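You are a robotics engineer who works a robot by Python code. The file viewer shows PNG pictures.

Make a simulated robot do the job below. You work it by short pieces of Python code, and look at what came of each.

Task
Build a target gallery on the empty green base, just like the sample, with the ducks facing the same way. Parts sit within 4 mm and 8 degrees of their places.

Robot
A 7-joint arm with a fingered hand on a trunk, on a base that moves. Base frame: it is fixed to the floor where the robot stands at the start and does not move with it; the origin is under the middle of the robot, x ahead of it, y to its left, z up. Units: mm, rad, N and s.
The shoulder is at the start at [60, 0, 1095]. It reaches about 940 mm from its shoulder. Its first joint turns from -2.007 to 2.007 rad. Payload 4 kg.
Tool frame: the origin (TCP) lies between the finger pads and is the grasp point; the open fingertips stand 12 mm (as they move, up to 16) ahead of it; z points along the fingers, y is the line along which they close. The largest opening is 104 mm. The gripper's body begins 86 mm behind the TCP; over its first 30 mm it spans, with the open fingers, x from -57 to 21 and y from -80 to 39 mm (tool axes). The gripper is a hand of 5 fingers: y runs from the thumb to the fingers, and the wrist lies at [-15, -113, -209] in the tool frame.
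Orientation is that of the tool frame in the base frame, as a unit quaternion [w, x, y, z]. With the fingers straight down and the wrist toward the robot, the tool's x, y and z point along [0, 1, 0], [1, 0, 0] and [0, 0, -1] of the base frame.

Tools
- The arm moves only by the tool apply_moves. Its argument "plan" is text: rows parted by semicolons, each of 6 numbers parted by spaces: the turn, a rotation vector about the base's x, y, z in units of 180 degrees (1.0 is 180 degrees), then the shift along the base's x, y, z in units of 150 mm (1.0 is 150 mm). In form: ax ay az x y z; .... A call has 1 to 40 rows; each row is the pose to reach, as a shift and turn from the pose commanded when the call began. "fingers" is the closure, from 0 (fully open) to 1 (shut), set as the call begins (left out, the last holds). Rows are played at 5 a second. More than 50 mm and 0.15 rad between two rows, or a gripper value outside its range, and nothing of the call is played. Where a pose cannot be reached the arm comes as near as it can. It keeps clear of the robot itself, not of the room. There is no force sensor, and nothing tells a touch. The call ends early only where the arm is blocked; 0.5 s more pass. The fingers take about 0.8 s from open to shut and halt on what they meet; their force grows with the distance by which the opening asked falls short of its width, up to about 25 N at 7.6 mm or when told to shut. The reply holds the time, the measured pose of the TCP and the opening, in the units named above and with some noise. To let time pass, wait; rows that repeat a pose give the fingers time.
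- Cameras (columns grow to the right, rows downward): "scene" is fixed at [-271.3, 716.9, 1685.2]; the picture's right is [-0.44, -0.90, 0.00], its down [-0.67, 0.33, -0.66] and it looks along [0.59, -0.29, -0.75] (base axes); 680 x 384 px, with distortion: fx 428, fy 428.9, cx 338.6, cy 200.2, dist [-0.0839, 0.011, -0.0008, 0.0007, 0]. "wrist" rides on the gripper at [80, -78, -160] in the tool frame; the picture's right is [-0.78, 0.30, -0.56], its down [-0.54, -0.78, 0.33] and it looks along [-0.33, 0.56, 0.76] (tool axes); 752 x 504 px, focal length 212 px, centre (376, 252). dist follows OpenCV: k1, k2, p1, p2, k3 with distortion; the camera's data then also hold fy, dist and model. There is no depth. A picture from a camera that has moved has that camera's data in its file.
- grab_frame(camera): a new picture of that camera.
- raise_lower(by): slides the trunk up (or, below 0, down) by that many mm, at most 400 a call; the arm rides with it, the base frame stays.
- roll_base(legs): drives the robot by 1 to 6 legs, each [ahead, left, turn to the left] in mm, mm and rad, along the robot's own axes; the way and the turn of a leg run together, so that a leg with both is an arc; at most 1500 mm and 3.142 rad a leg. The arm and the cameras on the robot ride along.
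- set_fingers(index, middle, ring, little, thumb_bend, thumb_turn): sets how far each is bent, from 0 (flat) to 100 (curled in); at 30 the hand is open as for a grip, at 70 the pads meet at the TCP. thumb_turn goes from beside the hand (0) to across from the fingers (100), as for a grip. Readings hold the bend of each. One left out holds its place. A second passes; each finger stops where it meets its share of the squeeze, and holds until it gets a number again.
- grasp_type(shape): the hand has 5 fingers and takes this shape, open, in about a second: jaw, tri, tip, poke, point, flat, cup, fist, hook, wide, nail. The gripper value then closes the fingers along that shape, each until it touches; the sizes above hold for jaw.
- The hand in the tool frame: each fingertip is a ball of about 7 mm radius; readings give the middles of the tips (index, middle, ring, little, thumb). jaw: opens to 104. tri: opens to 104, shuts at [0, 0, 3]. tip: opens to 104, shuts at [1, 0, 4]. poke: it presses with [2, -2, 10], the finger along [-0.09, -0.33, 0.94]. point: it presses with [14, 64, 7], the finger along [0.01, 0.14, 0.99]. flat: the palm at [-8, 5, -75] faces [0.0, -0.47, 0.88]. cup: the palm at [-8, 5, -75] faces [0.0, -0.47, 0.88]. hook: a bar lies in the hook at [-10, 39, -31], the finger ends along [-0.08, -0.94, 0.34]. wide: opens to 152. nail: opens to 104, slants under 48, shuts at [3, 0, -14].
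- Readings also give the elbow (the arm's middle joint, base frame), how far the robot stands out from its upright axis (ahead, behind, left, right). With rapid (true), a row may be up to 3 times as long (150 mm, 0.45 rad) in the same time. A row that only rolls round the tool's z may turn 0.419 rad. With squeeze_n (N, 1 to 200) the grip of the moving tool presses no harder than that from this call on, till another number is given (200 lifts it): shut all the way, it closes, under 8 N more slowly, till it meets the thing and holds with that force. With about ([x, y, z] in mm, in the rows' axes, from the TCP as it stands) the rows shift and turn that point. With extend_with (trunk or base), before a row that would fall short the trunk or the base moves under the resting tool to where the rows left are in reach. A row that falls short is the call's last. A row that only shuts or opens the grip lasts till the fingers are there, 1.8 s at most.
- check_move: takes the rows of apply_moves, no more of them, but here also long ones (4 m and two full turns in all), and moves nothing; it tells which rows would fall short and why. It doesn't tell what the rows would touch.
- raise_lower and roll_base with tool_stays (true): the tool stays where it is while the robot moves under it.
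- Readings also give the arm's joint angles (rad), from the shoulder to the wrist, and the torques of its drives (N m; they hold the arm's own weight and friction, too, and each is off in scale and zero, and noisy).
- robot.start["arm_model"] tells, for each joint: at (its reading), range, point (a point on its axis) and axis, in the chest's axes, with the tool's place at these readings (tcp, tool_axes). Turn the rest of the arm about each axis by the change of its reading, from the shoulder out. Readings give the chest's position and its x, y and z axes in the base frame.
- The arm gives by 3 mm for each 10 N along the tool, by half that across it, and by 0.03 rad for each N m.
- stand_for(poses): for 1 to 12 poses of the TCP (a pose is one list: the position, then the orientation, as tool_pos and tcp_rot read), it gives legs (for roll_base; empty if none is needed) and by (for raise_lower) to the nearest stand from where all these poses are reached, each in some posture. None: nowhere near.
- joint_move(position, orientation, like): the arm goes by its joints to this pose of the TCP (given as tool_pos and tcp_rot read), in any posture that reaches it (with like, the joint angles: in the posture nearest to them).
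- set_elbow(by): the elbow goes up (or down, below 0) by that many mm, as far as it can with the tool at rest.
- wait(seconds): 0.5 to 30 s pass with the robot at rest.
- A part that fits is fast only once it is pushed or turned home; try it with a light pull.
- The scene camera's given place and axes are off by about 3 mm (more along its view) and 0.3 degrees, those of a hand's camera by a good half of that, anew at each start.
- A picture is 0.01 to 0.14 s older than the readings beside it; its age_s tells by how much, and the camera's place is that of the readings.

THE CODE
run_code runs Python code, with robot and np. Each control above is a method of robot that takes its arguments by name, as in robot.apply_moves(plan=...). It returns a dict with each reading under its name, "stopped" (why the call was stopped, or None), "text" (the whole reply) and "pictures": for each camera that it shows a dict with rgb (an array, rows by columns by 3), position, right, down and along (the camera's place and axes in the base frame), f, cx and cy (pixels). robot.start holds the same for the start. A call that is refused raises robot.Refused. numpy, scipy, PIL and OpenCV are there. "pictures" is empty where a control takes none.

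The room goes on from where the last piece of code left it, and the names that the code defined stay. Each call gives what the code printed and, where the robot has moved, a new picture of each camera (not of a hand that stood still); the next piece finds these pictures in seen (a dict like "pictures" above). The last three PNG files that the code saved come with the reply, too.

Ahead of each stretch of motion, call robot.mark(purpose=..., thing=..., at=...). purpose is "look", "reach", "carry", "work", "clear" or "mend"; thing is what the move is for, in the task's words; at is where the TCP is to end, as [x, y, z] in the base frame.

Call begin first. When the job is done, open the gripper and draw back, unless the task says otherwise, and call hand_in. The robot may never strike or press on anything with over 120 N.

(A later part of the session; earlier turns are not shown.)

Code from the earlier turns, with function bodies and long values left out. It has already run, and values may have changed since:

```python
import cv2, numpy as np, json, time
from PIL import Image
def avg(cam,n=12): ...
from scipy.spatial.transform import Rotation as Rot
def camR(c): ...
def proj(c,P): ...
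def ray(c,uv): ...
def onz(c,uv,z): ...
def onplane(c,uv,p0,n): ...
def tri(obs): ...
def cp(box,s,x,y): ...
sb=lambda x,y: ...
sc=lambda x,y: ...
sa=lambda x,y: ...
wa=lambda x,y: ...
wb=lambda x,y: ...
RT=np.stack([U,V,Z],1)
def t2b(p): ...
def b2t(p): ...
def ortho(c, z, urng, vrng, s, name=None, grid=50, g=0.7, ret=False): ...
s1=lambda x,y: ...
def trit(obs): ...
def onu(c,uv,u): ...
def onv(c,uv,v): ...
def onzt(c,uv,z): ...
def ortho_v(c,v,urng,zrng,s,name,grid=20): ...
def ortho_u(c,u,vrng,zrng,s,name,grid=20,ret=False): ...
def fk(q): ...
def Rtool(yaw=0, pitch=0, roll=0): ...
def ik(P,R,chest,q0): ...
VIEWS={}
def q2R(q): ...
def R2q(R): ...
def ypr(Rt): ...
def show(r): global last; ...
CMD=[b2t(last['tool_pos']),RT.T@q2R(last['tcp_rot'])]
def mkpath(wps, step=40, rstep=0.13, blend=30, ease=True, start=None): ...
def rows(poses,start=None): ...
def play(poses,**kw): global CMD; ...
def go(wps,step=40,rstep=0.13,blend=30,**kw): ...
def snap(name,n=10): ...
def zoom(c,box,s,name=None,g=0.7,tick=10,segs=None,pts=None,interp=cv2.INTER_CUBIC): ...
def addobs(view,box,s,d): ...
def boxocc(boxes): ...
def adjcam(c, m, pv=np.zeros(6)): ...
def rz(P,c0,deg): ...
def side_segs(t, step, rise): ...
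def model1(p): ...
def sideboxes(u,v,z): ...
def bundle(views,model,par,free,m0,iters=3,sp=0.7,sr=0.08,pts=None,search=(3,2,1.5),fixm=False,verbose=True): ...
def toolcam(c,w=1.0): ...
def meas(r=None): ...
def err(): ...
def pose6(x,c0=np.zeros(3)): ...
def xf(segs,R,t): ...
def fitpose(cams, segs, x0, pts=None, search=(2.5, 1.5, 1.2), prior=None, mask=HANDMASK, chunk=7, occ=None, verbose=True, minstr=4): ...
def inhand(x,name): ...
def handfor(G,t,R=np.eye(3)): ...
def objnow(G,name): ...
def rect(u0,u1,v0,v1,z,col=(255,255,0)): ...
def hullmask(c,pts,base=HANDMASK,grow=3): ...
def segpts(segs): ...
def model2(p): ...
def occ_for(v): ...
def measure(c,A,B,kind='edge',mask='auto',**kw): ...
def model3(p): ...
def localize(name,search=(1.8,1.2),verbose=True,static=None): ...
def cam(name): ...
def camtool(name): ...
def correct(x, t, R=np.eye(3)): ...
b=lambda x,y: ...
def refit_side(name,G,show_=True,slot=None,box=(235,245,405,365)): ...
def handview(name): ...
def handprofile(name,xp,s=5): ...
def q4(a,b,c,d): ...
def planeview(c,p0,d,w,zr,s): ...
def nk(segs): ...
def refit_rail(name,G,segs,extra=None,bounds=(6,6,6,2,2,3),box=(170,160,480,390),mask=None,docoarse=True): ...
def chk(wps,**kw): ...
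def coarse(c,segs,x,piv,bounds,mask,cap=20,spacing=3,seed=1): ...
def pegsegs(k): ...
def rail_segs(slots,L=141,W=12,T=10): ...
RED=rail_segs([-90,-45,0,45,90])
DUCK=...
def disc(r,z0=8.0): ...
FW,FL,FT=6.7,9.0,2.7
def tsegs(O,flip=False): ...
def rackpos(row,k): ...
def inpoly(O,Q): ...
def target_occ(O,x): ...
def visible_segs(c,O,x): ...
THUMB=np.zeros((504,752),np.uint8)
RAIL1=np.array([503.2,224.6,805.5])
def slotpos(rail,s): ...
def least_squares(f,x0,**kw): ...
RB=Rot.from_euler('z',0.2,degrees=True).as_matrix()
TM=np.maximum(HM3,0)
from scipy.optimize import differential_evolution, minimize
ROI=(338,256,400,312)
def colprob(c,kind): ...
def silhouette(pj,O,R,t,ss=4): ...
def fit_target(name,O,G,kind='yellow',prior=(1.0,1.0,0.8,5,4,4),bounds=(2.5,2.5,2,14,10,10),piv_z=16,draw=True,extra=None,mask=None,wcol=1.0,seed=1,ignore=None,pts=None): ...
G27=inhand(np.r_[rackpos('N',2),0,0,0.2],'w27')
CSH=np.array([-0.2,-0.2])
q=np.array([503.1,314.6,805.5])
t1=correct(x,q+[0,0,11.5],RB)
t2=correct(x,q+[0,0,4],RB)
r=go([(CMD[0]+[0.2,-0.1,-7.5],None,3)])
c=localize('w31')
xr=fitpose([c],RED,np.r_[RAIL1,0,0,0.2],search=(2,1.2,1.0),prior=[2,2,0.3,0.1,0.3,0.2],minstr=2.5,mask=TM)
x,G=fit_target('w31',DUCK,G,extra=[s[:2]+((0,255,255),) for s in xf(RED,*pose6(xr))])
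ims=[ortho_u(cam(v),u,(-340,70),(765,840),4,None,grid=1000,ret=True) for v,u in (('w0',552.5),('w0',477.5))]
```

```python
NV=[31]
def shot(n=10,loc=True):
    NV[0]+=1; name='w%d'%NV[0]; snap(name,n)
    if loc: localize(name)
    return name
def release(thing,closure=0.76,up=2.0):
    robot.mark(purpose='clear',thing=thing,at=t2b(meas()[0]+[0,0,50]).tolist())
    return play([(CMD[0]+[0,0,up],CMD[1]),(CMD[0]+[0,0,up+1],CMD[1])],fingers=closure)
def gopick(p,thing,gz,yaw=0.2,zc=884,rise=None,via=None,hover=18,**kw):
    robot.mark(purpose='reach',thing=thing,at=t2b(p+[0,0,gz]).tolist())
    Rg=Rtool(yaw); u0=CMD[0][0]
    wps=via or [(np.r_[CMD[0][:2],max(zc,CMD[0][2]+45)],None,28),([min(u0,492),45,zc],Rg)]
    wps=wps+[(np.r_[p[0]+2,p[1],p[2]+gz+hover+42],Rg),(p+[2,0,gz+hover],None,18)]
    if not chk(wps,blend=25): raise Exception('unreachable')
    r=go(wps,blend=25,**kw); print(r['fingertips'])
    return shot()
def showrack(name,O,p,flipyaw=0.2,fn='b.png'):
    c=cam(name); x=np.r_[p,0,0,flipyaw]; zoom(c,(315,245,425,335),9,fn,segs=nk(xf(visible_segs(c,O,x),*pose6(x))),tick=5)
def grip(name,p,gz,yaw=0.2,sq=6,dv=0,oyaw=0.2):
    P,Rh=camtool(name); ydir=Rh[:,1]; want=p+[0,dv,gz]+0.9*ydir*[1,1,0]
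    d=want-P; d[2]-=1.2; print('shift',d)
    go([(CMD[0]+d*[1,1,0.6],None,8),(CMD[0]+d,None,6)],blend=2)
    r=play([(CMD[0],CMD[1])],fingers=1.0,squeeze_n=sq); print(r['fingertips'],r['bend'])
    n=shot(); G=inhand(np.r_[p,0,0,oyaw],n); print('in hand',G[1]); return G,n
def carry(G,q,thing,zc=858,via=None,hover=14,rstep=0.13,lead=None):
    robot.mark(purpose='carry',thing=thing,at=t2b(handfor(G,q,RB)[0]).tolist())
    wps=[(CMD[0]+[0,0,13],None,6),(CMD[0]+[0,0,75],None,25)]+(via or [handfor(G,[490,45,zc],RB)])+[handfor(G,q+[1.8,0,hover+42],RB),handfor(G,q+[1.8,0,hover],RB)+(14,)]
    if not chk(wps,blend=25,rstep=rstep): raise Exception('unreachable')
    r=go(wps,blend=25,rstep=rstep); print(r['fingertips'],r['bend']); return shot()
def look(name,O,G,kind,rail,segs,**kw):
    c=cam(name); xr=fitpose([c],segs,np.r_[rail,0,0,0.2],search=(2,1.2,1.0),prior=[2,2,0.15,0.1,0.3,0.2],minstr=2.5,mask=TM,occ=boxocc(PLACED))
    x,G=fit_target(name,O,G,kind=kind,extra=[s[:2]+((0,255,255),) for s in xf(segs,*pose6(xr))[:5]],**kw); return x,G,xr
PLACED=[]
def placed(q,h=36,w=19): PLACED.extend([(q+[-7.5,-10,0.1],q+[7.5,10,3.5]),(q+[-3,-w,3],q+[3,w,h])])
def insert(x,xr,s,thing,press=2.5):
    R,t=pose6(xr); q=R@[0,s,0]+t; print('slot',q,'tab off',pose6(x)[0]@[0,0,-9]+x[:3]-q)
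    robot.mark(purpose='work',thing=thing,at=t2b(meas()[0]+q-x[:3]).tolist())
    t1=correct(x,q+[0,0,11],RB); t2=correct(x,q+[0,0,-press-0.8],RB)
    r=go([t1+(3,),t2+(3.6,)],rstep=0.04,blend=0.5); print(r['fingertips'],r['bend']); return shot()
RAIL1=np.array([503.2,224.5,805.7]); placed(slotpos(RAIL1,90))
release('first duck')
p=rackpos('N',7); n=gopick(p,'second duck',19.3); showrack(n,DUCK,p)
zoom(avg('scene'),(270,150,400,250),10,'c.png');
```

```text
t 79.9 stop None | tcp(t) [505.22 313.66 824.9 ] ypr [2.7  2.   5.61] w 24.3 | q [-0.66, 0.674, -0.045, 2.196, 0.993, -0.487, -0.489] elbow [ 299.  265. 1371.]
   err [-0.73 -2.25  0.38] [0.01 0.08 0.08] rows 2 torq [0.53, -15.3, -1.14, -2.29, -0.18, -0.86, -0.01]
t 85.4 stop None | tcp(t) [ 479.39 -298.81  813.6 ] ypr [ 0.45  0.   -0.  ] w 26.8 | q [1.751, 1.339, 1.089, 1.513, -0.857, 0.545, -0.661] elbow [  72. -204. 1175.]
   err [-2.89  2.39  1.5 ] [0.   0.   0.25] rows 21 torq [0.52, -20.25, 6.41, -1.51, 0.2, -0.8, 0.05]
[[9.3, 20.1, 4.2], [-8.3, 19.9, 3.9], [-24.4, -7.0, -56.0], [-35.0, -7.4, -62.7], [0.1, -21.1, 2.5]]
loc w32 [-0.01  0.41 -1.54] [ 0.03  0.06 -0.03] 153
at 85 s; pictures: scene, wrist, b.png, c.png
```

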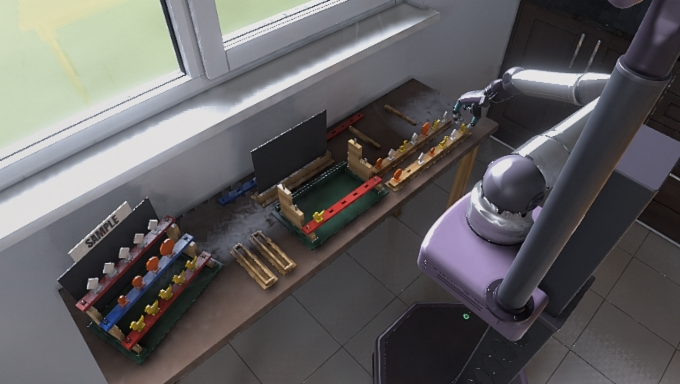

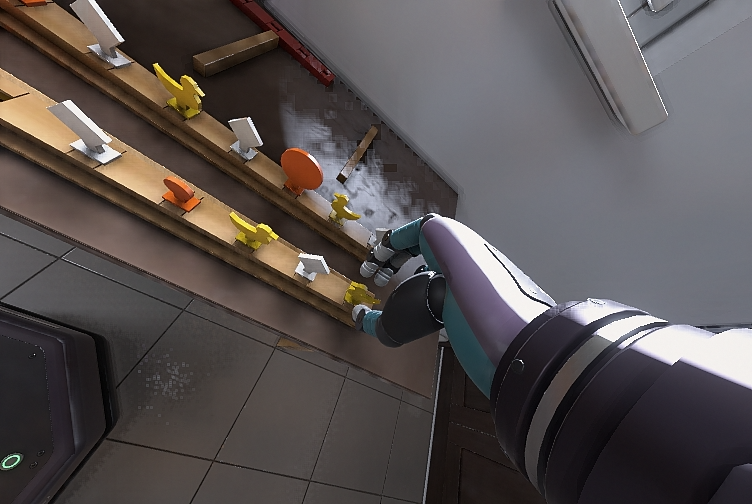

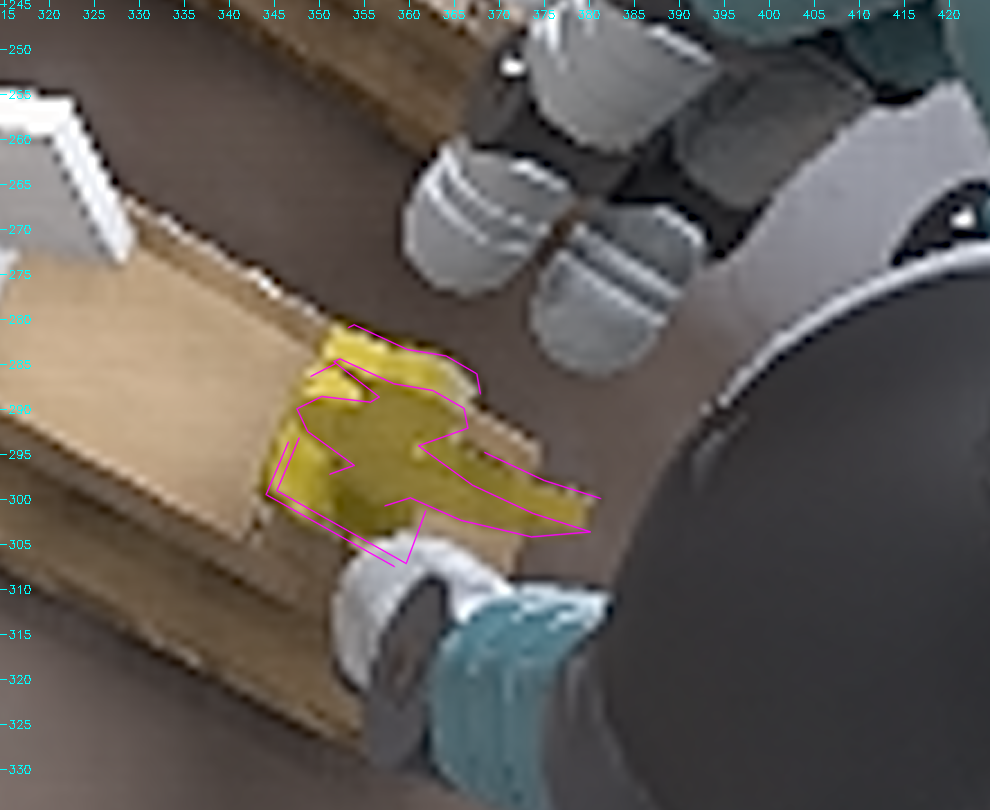

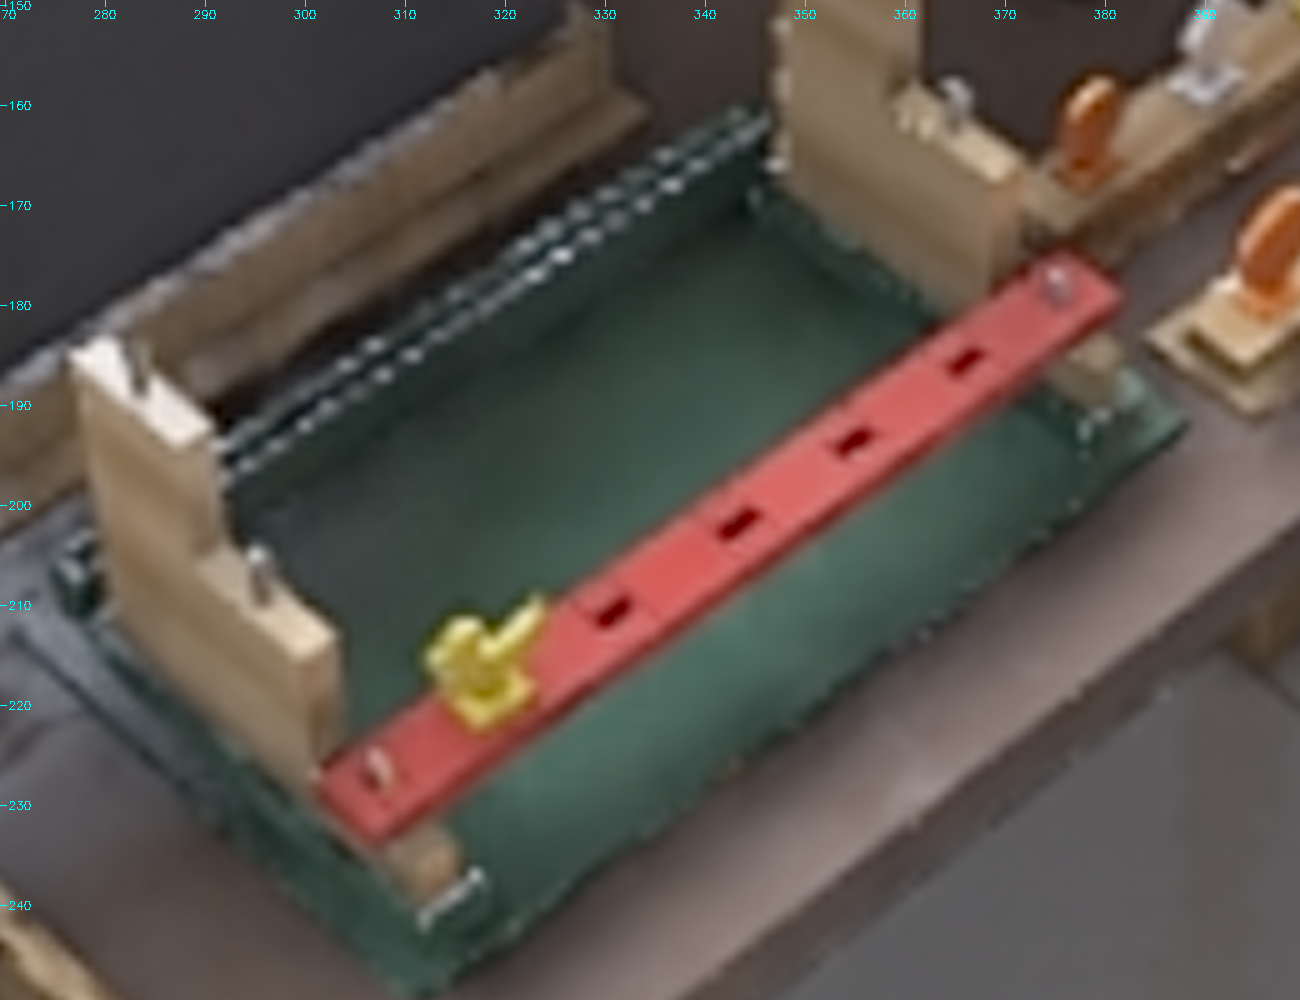

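```python
p=p+[0,0.7,0]
G,n=grip(n,p,19.3); showrack(n,DUCK,p)
n=carry(G,slotpos(RAIL1,45),'second duck to the second slot of the lowest rail')
x,G,xr=look(n,DUCK,G,'yellow',RAIL1,RED)
```

```text
shift [  1.67  -1.82 -18.76]
t 86.6 stop None | tcp(t) [ 482.76 -302.55  793.9 ] ypr [ 0.45  0.   -0.  ] w 26.8 | q [1.731, 1.374, 1.066, 1.484, -0.866, 0.525, -0.677] elbow [  77. -208. 1164.]
   err [-1.2   0.48  0.56] [0.   0.   0.25] rows 4 torq [0.38, -19.62, 6.39, -1.5, 0.16, -0.77, -0.04]
t 88.7 stop None | tcp(t) [ 482.6  -302.39  793.8 ] ypr [ 0.45  0.   -0.  ] w 1.0 | q [1.731, 1.374, 1.066, 1.485, -0.866, 0.525, -0.677] elbow [  77. -208. 1164.]
   err [-1.36  0.63  0.46] [0.   0.   0.25] rows 1 torq [0.44, -19.86, 6.47, -1.67, 0.2, -0.7, -0.01]
[[7.8, 6.0, 4.4], [-7.7, 5.5, 4.2], [-25.4, -7.1, -61.8], [-35.8, -6.9, -66.8], [-0.1, -9.8, 3.0]] [70.0, 71.0, 99.0, 100.0, 68.0, 100.0]
loc w33 [ 0.4   0.51 -1.14] [ 0.07  0.02 -0.02] 148
in hand [ 1.28 -2.82 17.68]
t 94.5 stop None | tcp(t) [506.07 267.34 835.9 ] ypr [ 0.45  0.   -0.  ] w 0.2 | q [-0.452, 0.597, -0.031, 2.276, 0.641, -0.403, -0.241] elbow [ 304.  216. 1384.]
   err [-1.61 -0.87 -1.48] [-0.09 -0.03  0.03] rows 23 torq [0.92, -13.74, -0.58, -2.33, -0.2, -0.97, 0.04]
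[[9.5, 5.2, 4.1], [-8.4, 4.8, 3.4], [-25.0, -3.7, -66.7], [-37.3, -4.9, -70.6], [-0.1, -9.8, 3.0]] [70.0, 70.0, 100.0, 100.0, 69.0, 100.0]
loc w34 [ 0.08  0.4  -0.09] [-0.01  0.01 -0.  ] 85
fit [502.98 224.34 805.64   0.05  -0.15   0.18] sd [0.08 0.1  0.13 0.09 0.27 0.05] n [65] rms 0.53
target [503.23 270.37 818.68   3.33   2.86  -0.65] change [ 0.49  0.4   0.19  3.43  2.89 -0.86] score [-70.3  29.4   0.4] tab tip [502.78 270.9  809.7 ]
at 94 s; pictures: scene, wrist, b.png, a.png
```

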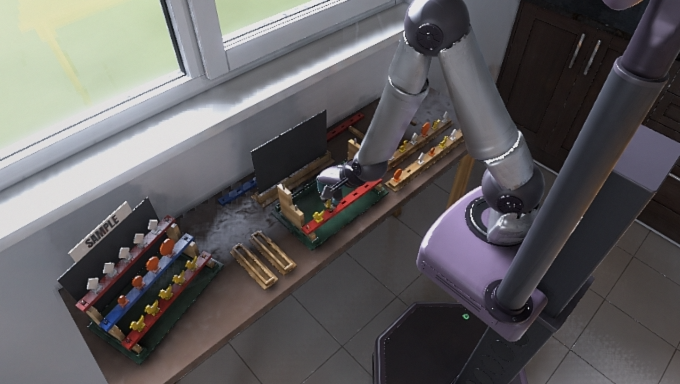

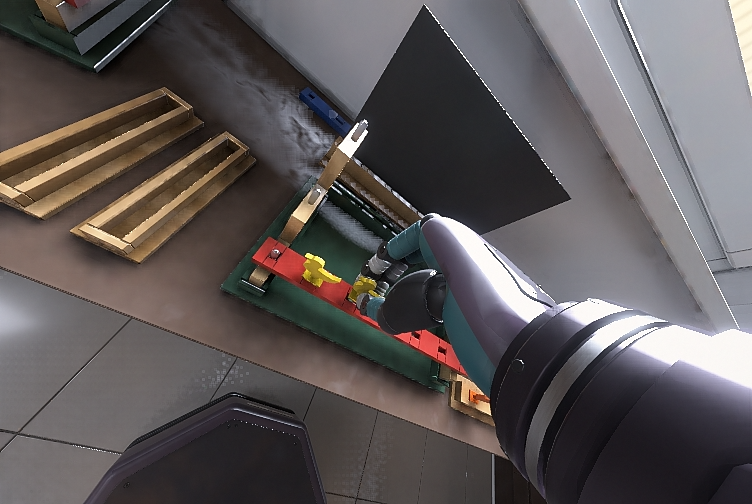

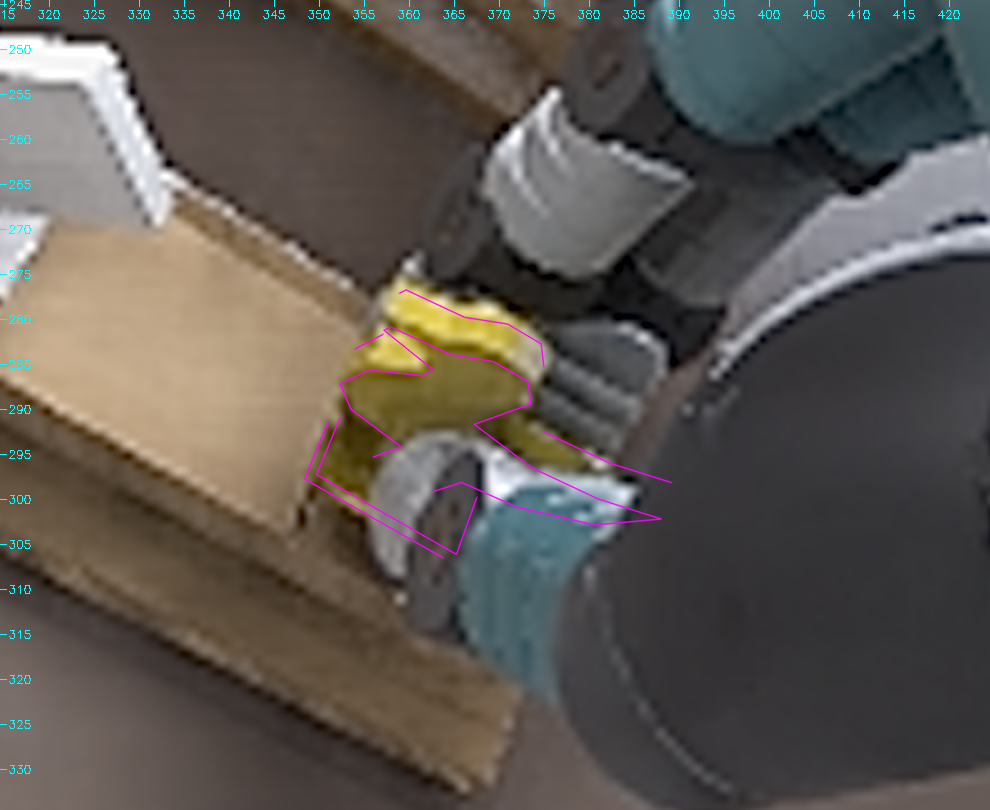

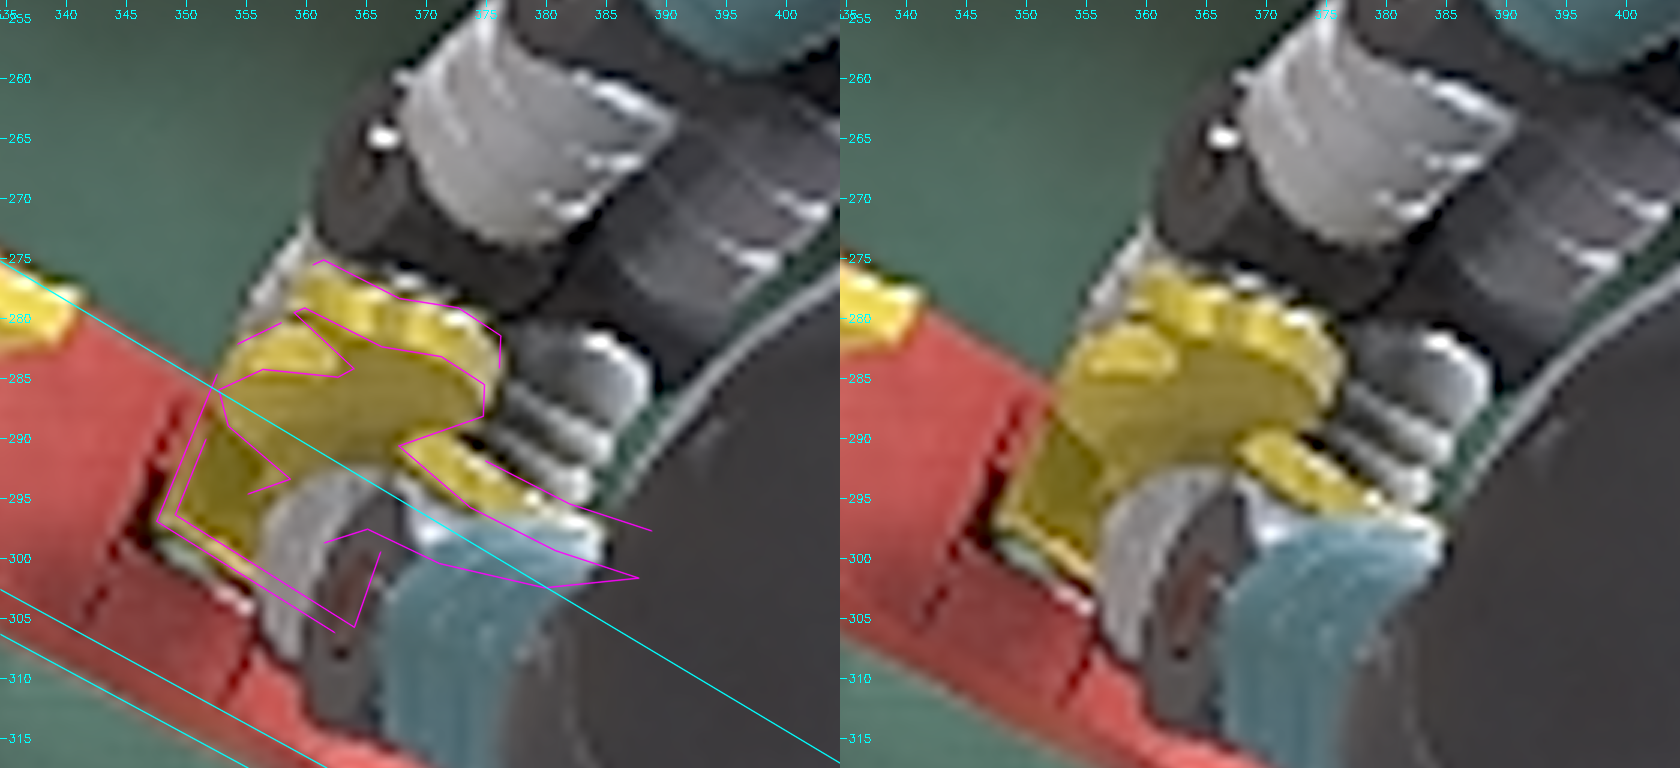

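```python
x[3]-=0.8; G=inhand(x,n)
n=insert(x,xr,45,'press the second duck home')
x,G,xr=look(n,DUCK,G,'yellow',RAIL1,RED)
```

```text
slot [502.83 269.34 805.69] tab off [-0.05  1.44  4.01]
t 96.1 stop None | tcp(t) [504.64 267.46 825.5 ] ypr [1.33 2.55 2.54] w 0.2 | q [-0.49, 0.654, -0.033, 2.285, 0.644, -0.51, -0.234] elbow [ 314.  230. 1374.]
   err [-1.73 -0.61  4.14] [-0.07  0.25 -0.  ] rows 7 torq [1.52, -11.89, -1.19, -0.65, -0.03, -0.56, -0.05]
[[9.5, 5.2, 4.1], [-8.4, 4.8, 3.4], [-25.0, -3.7, -66.7], [-37.3, -4.9, -70.6], [-0.1, -9.8, 3.0]] [70.0, 70.0, 100.0, 100.0, 69.0, 100.0]
loc w35 [ 0.12  0.14 -0.31] [-0.04 -0.01  0.01] 87
fit [503.3  224.23 805.89  -0.06  -0.09   0.14] sd [0.08 0.1  0.14 0.09 0.26 0.05] n [70] rms 0.55
target [502.33 269.63 807.68   1.39   1.05  -0.27] change [-0.02 -0.22  0.34  1.37  0.79 -0.48] score [-66.5  97.6   0.1] tab tip [502.17 269.85 798.68]
at 96 s; pictures: scene, wrist, a.png
```

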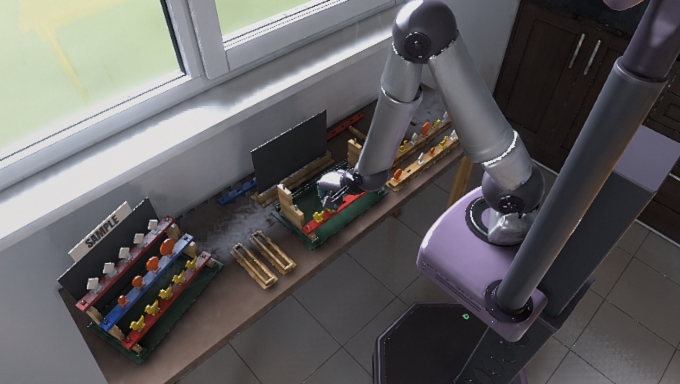

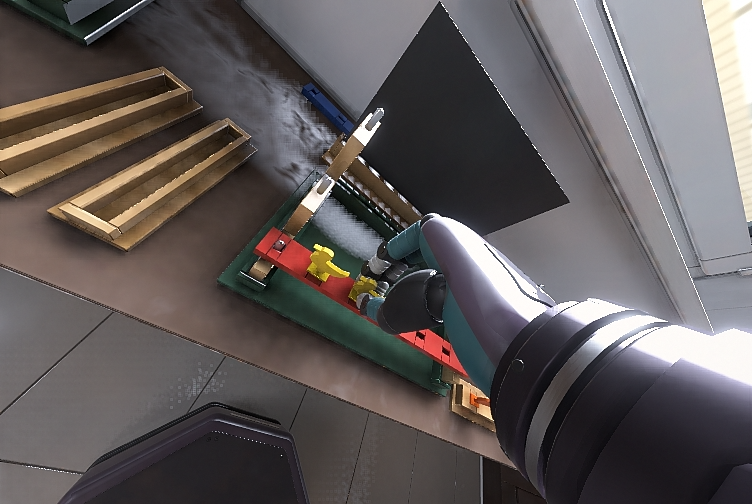

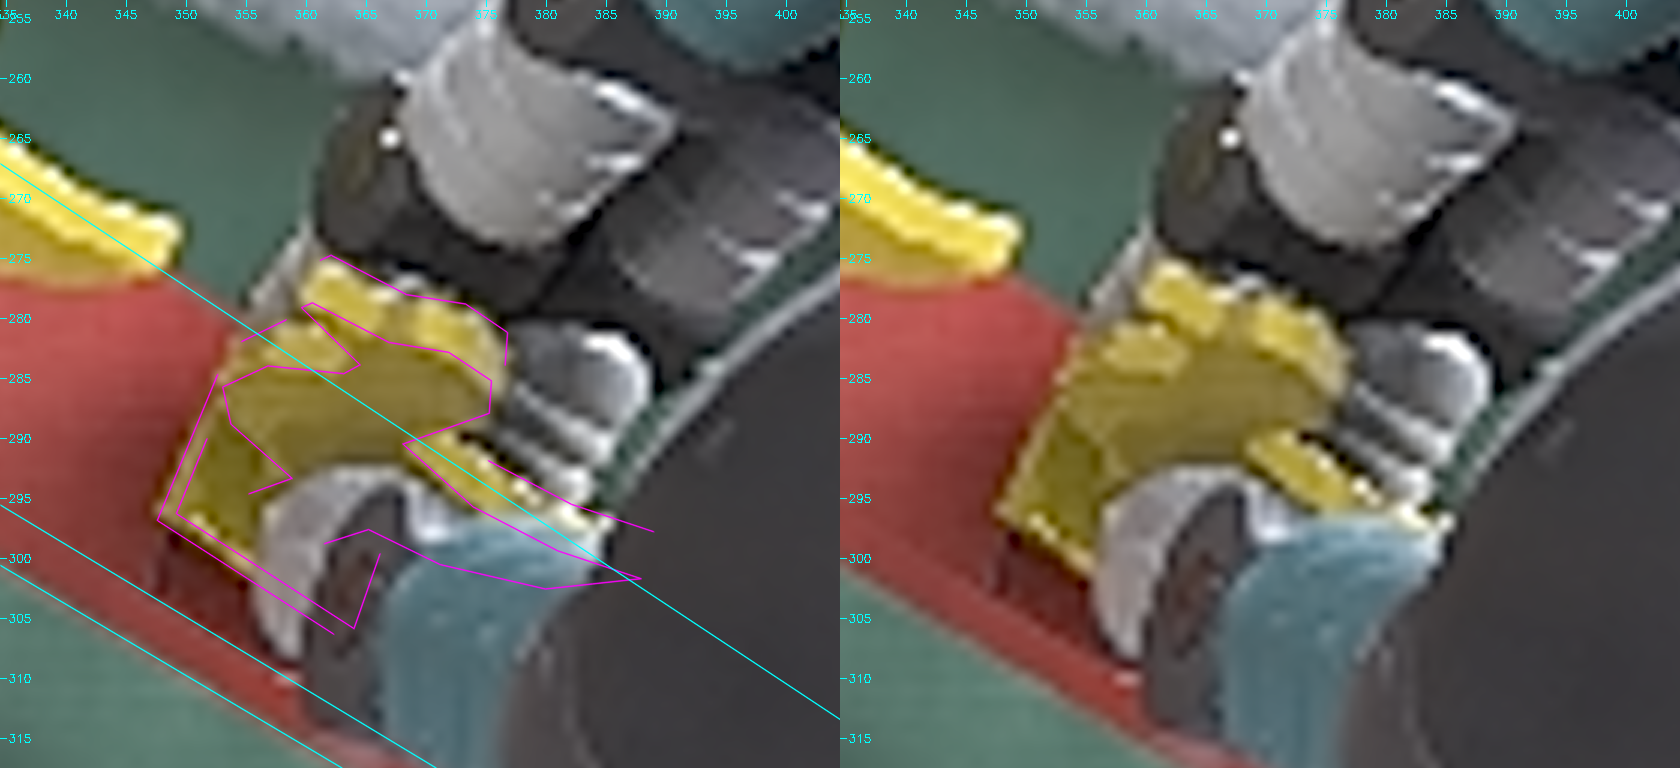

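```python
placed(slotpos(RAIL1,45))
release('second duck')
p=rackpos('F',6)+[0,0.5,0]; n=gopick(p,'third duck',19.3); showrack(n,DUCK,p)
zoom(avg('scene'),(270,150,400,250),10,'c.png');
```

```text
t 97.1 stop None | tcp(t) [505.01 266.93 826.3 ] ypr [1.33 2.36 2.68] w 22.7 | q [-0.492, 0.648, -0.035, 2.288, 0.648, -0.504, -0.237] elbow [ 315.  231. 1376.]
   err [-1.36 -1.14  1.94] [-0.21  0.43 -0.01] rows 2 torq [0.32, -14.51, -0.99, -2.1, -0.09, -0.86, -0.02]
t 102.0 stop None | tcp(t) [ 555.72 -245.29  811.8 ] ypr [ 0.45 -0.16 -0.02] w 24.9 | q [1.541, 1.286, 1.019, 1.525, -0.949, 0.438, -0.394] elbow [ 141. -209. 1191.]
   err [-1.4   0.41 -0.3 ] [0.02 0.16 0.25] rows 18 torq [0.29, -20.33, 6.05, -1.96, 0.06, -0.9, 0.04]
[[8.4, 18.8, 4.1], [-8.6, 20.0, 4.2], [-25.5, -6.7, -54.9], [-36.7, -8.8, -61.4], [0.0, -21.5, 2.3]]
loc w36 [0.06 0.03 0.13] [ 0.03 -0.01  0.01] 132
at 102 s; pictures: scene, wrist, b.png, c.png
```

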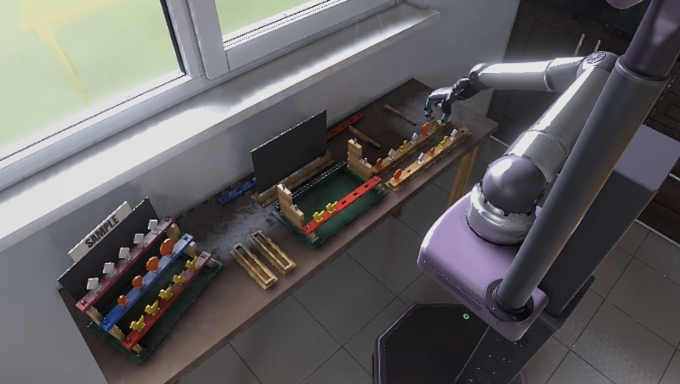

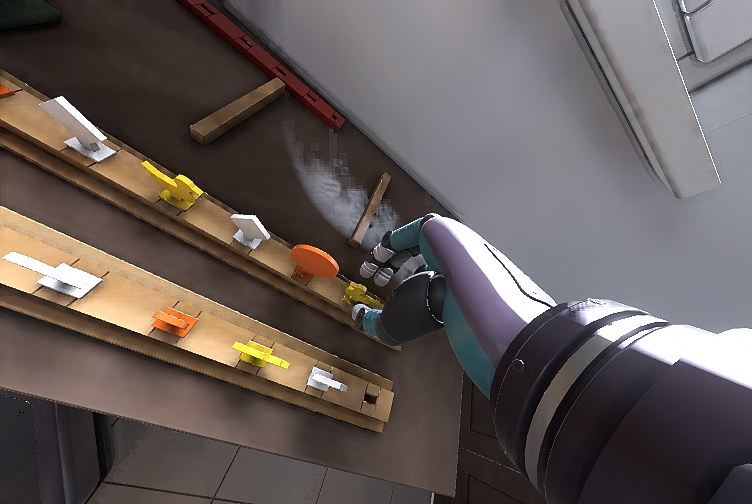

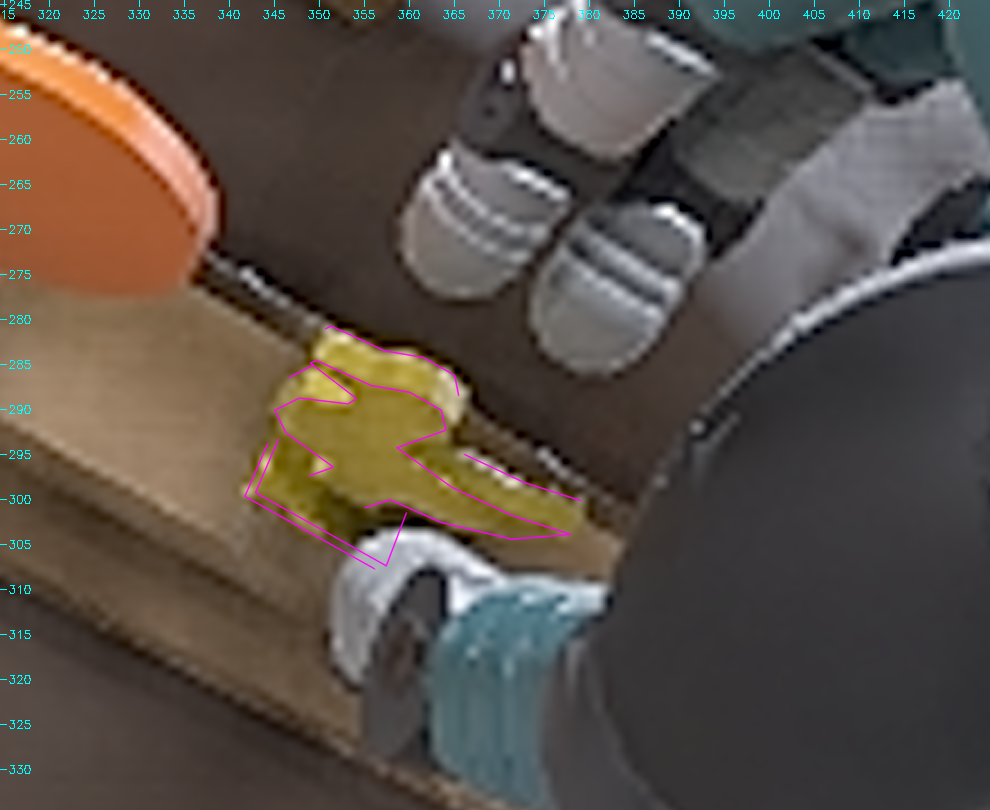

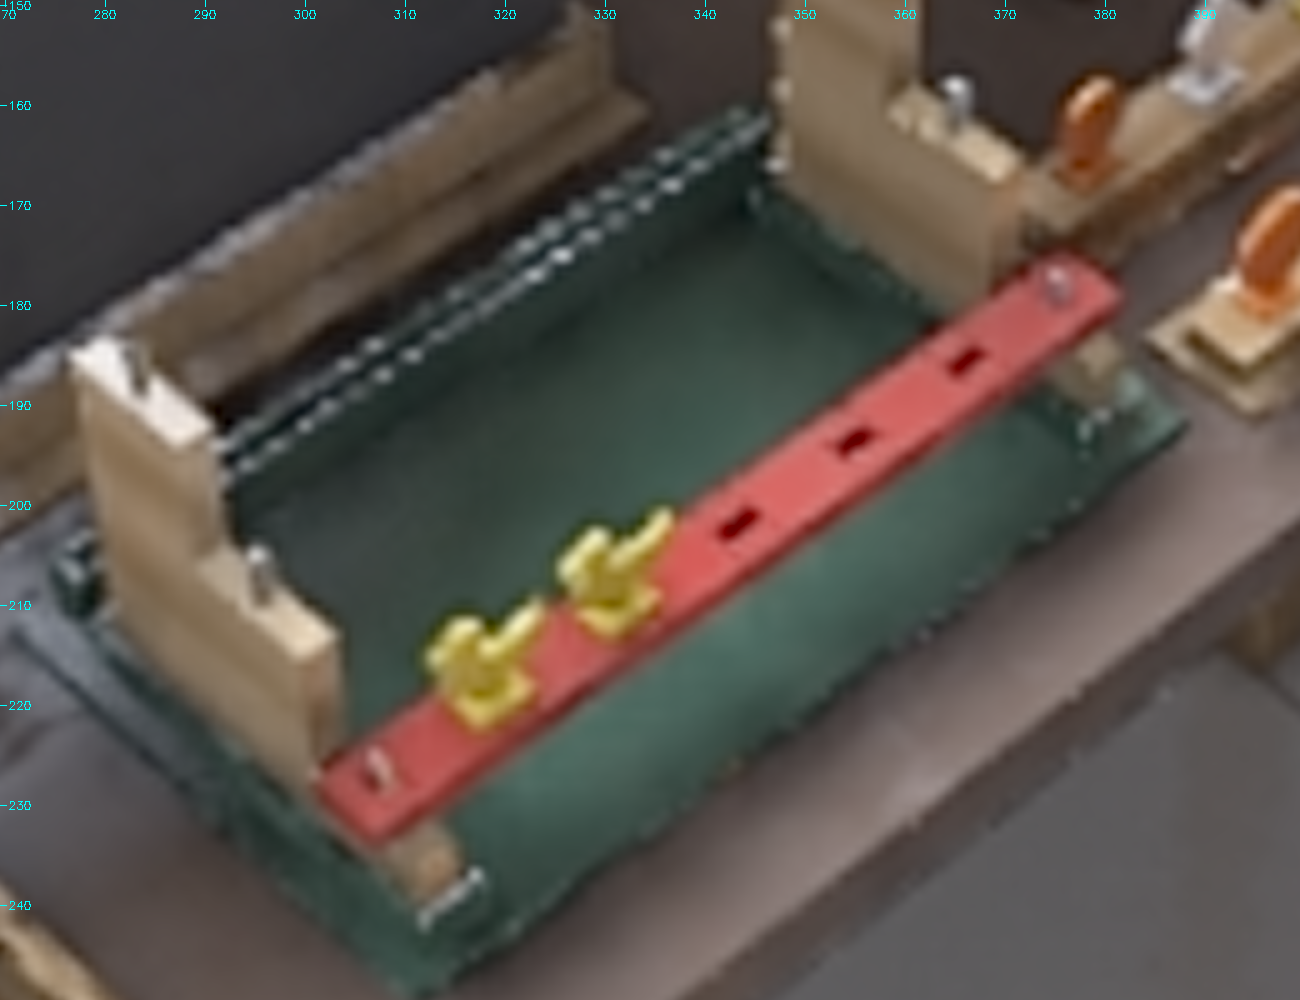

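```python
G,n=grip(n,p+[-0.6,0.4,0.4],19.3); showrack(n,DUCK,p)
n=carry(G,slotpos(RAIL1,0),'third duck to the middle slot of the lowest rail')
x,G,xr=look(n,DUCK,G,'yellow',RAIL1,RED)
```

```text
shift [ -0.35   0.08 -18.43]
t 103.2 stop None | tcp(t) [ 557.17 -245.    793.1 ] ypr [ 0.45 -0.14 -0.18] w 24.9 | q [1.532, 1.321, 1.009, 1.515, -0.988, 0.422, -0.379] elbow [ 144. -207. 1181.]
   err [ 0.39  0.63 -0.57] [0.18 0.14 0.25] rows 4 torq [0.11, -19.75, 6.08, -2.26, 0.01, -0.91, 0.04]
t 105.1 stop None | tcp(t) [ 557.14 -245.09  792.9 ] ypr [ 0.45 -0.16 -0.02] w 0.0 | q [1.532, 1.321, 1.009, 1.515, -0.988, 0.421, -0.379] elbow [ 144. -207. 1181.]
   err [ 0.37  0.53 -0.77] [0.02 0.16 0.25] rows 1 torq [0.64, -20.36, 6.35, -2.0, 0.09, -0.81, 0.01]
[[8.6, 5.4, 5.1], [-9.5, 6.2, 3.3], [-25.1, -6.4, -61.3], [-35.6, -6.8, -66.9], [-0.1, -8.4, 2.9]] [69.0, 70.0, 99.0, 100.0, 69.0, 100.0]
loc w37 [-0.36  0.04  0.78] [ 0.02  0.   -0.03] 125
in hand [-0.25 -2.24 18.57]
t 110.3 stop None | tcp(t) [505.6  223.92 840.6 ] ypr [ 0.35 -0.46 -0.23] w 0.0 | q [-0.349, 0.569, -0.079, 2.321, 0.354, -0.386, -0.075] elbow [ 304.  196. 1392.]
   err [-1.69 -0.82  2.33] [ 0.15  0.3  -0.04] rows 20 torq [0.91, -13.04, -0.7, -2.25, -0.15, -0.99, 0.05]
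[[8.7, 3.6, 4.7], [-9.5, 6.2, 3.3], [-24.7, -4.7, -66.2], [-37.1, -5.7, -71.4], [-0.1, -8.4, 2.9]] [69.0, 70.0, 100.0, 100.0, 69.0, 100.0]
loc w38 [ 0.22 -0.07 -0.27] [-0.11 -0.01  0.06] 86
fit [503.15 224.   805.83  -0.03  -0.13   0.15] sd [0.07 0.11 0.12 0.08 0.25 0.04] n [78] rms 0.46
target [503.52 223.36 822.51   1.53   3.7    7.53] change [ 0.8  -0.52  0.77  1.5   3.42  7.3 ] score [-73.4  35.2   1.5] tab tip [502.92 223.56 813.53]
at 110 s; pictures: scene, wrist, b.png, a.png
```

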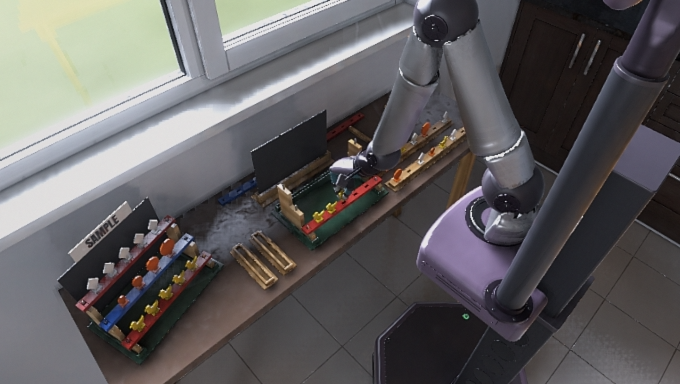

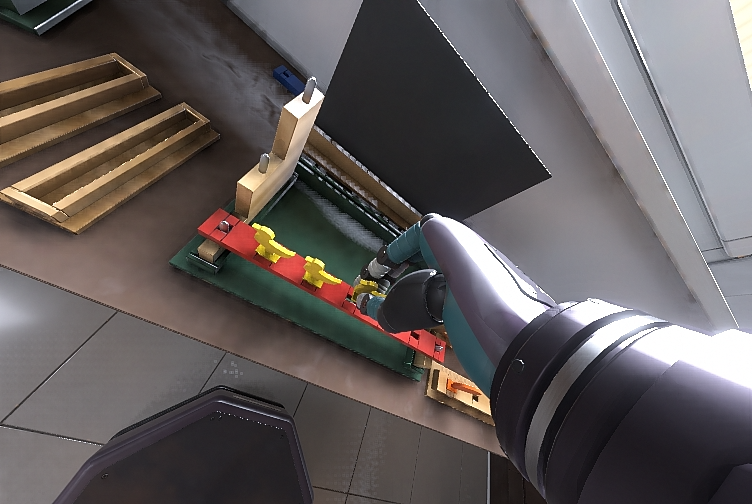

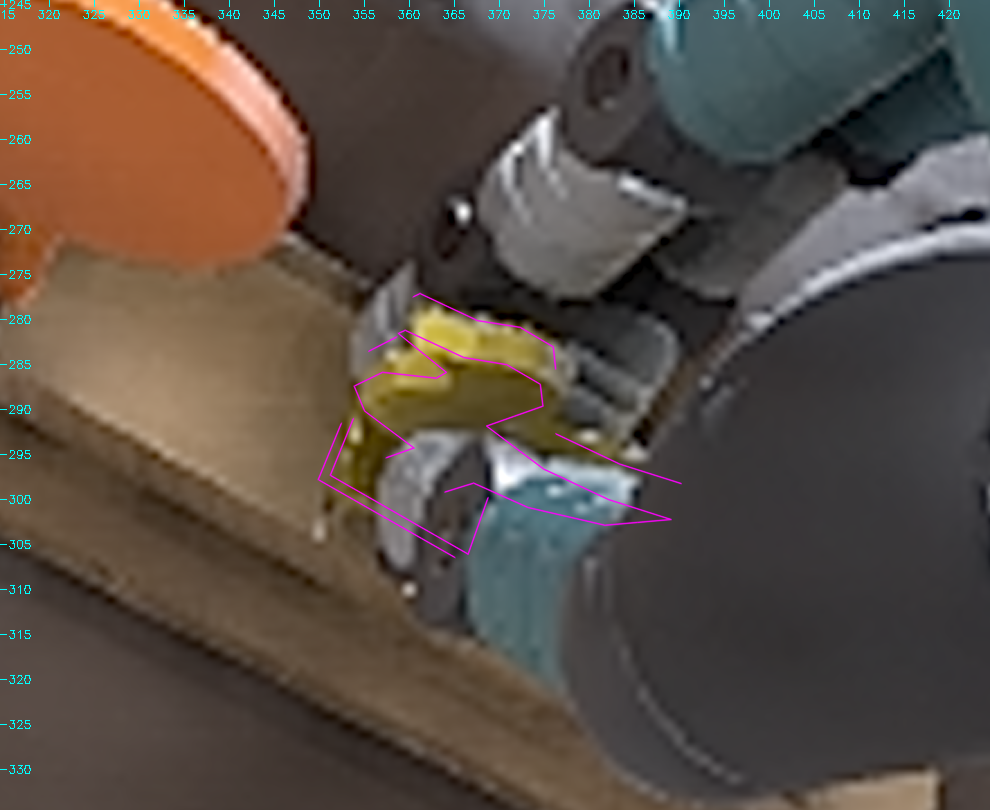

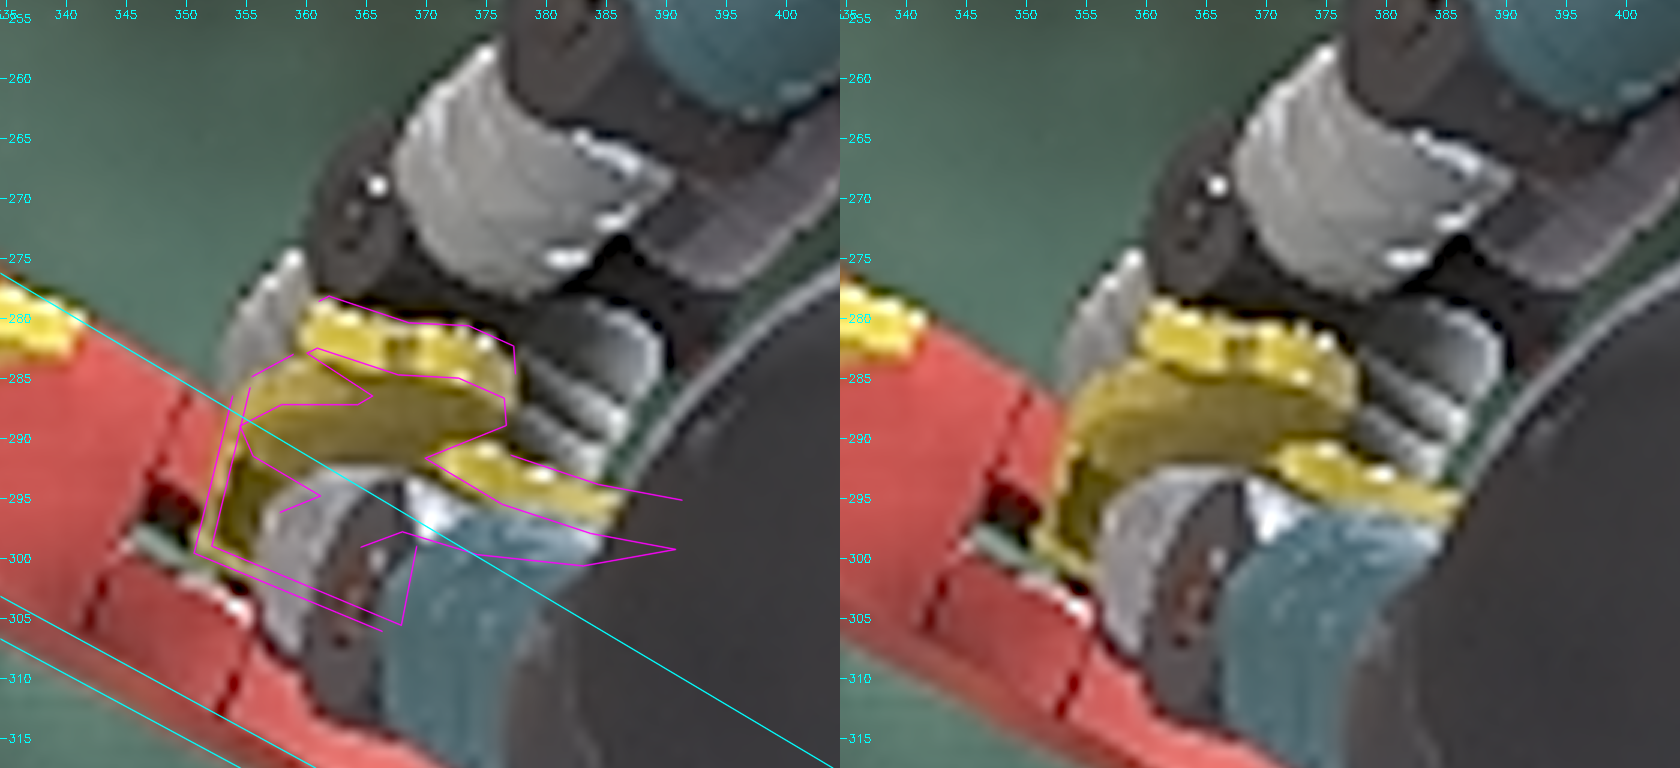

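```python
x[3]-=0.8; G=inhand(x,n)
n=insert(x,xr,0,'press the third duck home')
x,G,xr=look(n,DUCK,G,'yellow',RAIL1,RED)
```

```text
slot [503.15 224.   805.83] tab off [-0.22 -0.57  7.7 ]
t 112.4 stop None | tcp(t) [505.63 224.02 821.6 ] ypr [-6.56  3.46  0.39] w 0.0 | q [-0.454, 0.667, -0.106, 2.33, 0.525, -0.546, -0.033] elbow [ 321.  225. 1370.]
   err [-0.43 -1.14  3.11] [0.05 0.1  0.36] rows 9 torq [0.75, -11.22, -0.8, -1.5, -0.08, -0.44, 0.0]
[[8.9, 4.5, 3.9], [-9.7, 6.0, 2.6], [-24.7, -4.7, -66.2], [-37.1, -5.7, -71.4], [-0.1, -8.4, 2.9]] [70.0, 70.0, 100.0, 100.0, 69.0, 100.0]
loc w39 [-0.02  0.13 -0.3 ] [ 0.04  0.04 -0.05] 90
fit [503.03 224.08 805.63   0.03  -0.17   0.18] sd [0.09 0.1  0.14 0.09 0.24 0.05] n [72] rms 0.36
target [504.37 223.57 804.76   1.76   0.6    1.79] change [ 0.29 -0.94  1.5   1.72  0.75  1.31] score [-67.6 118.6   1.2] tab tip [504.27 223.85 795.77]
at 112 s; pictures: scene, wrist, a.png
```

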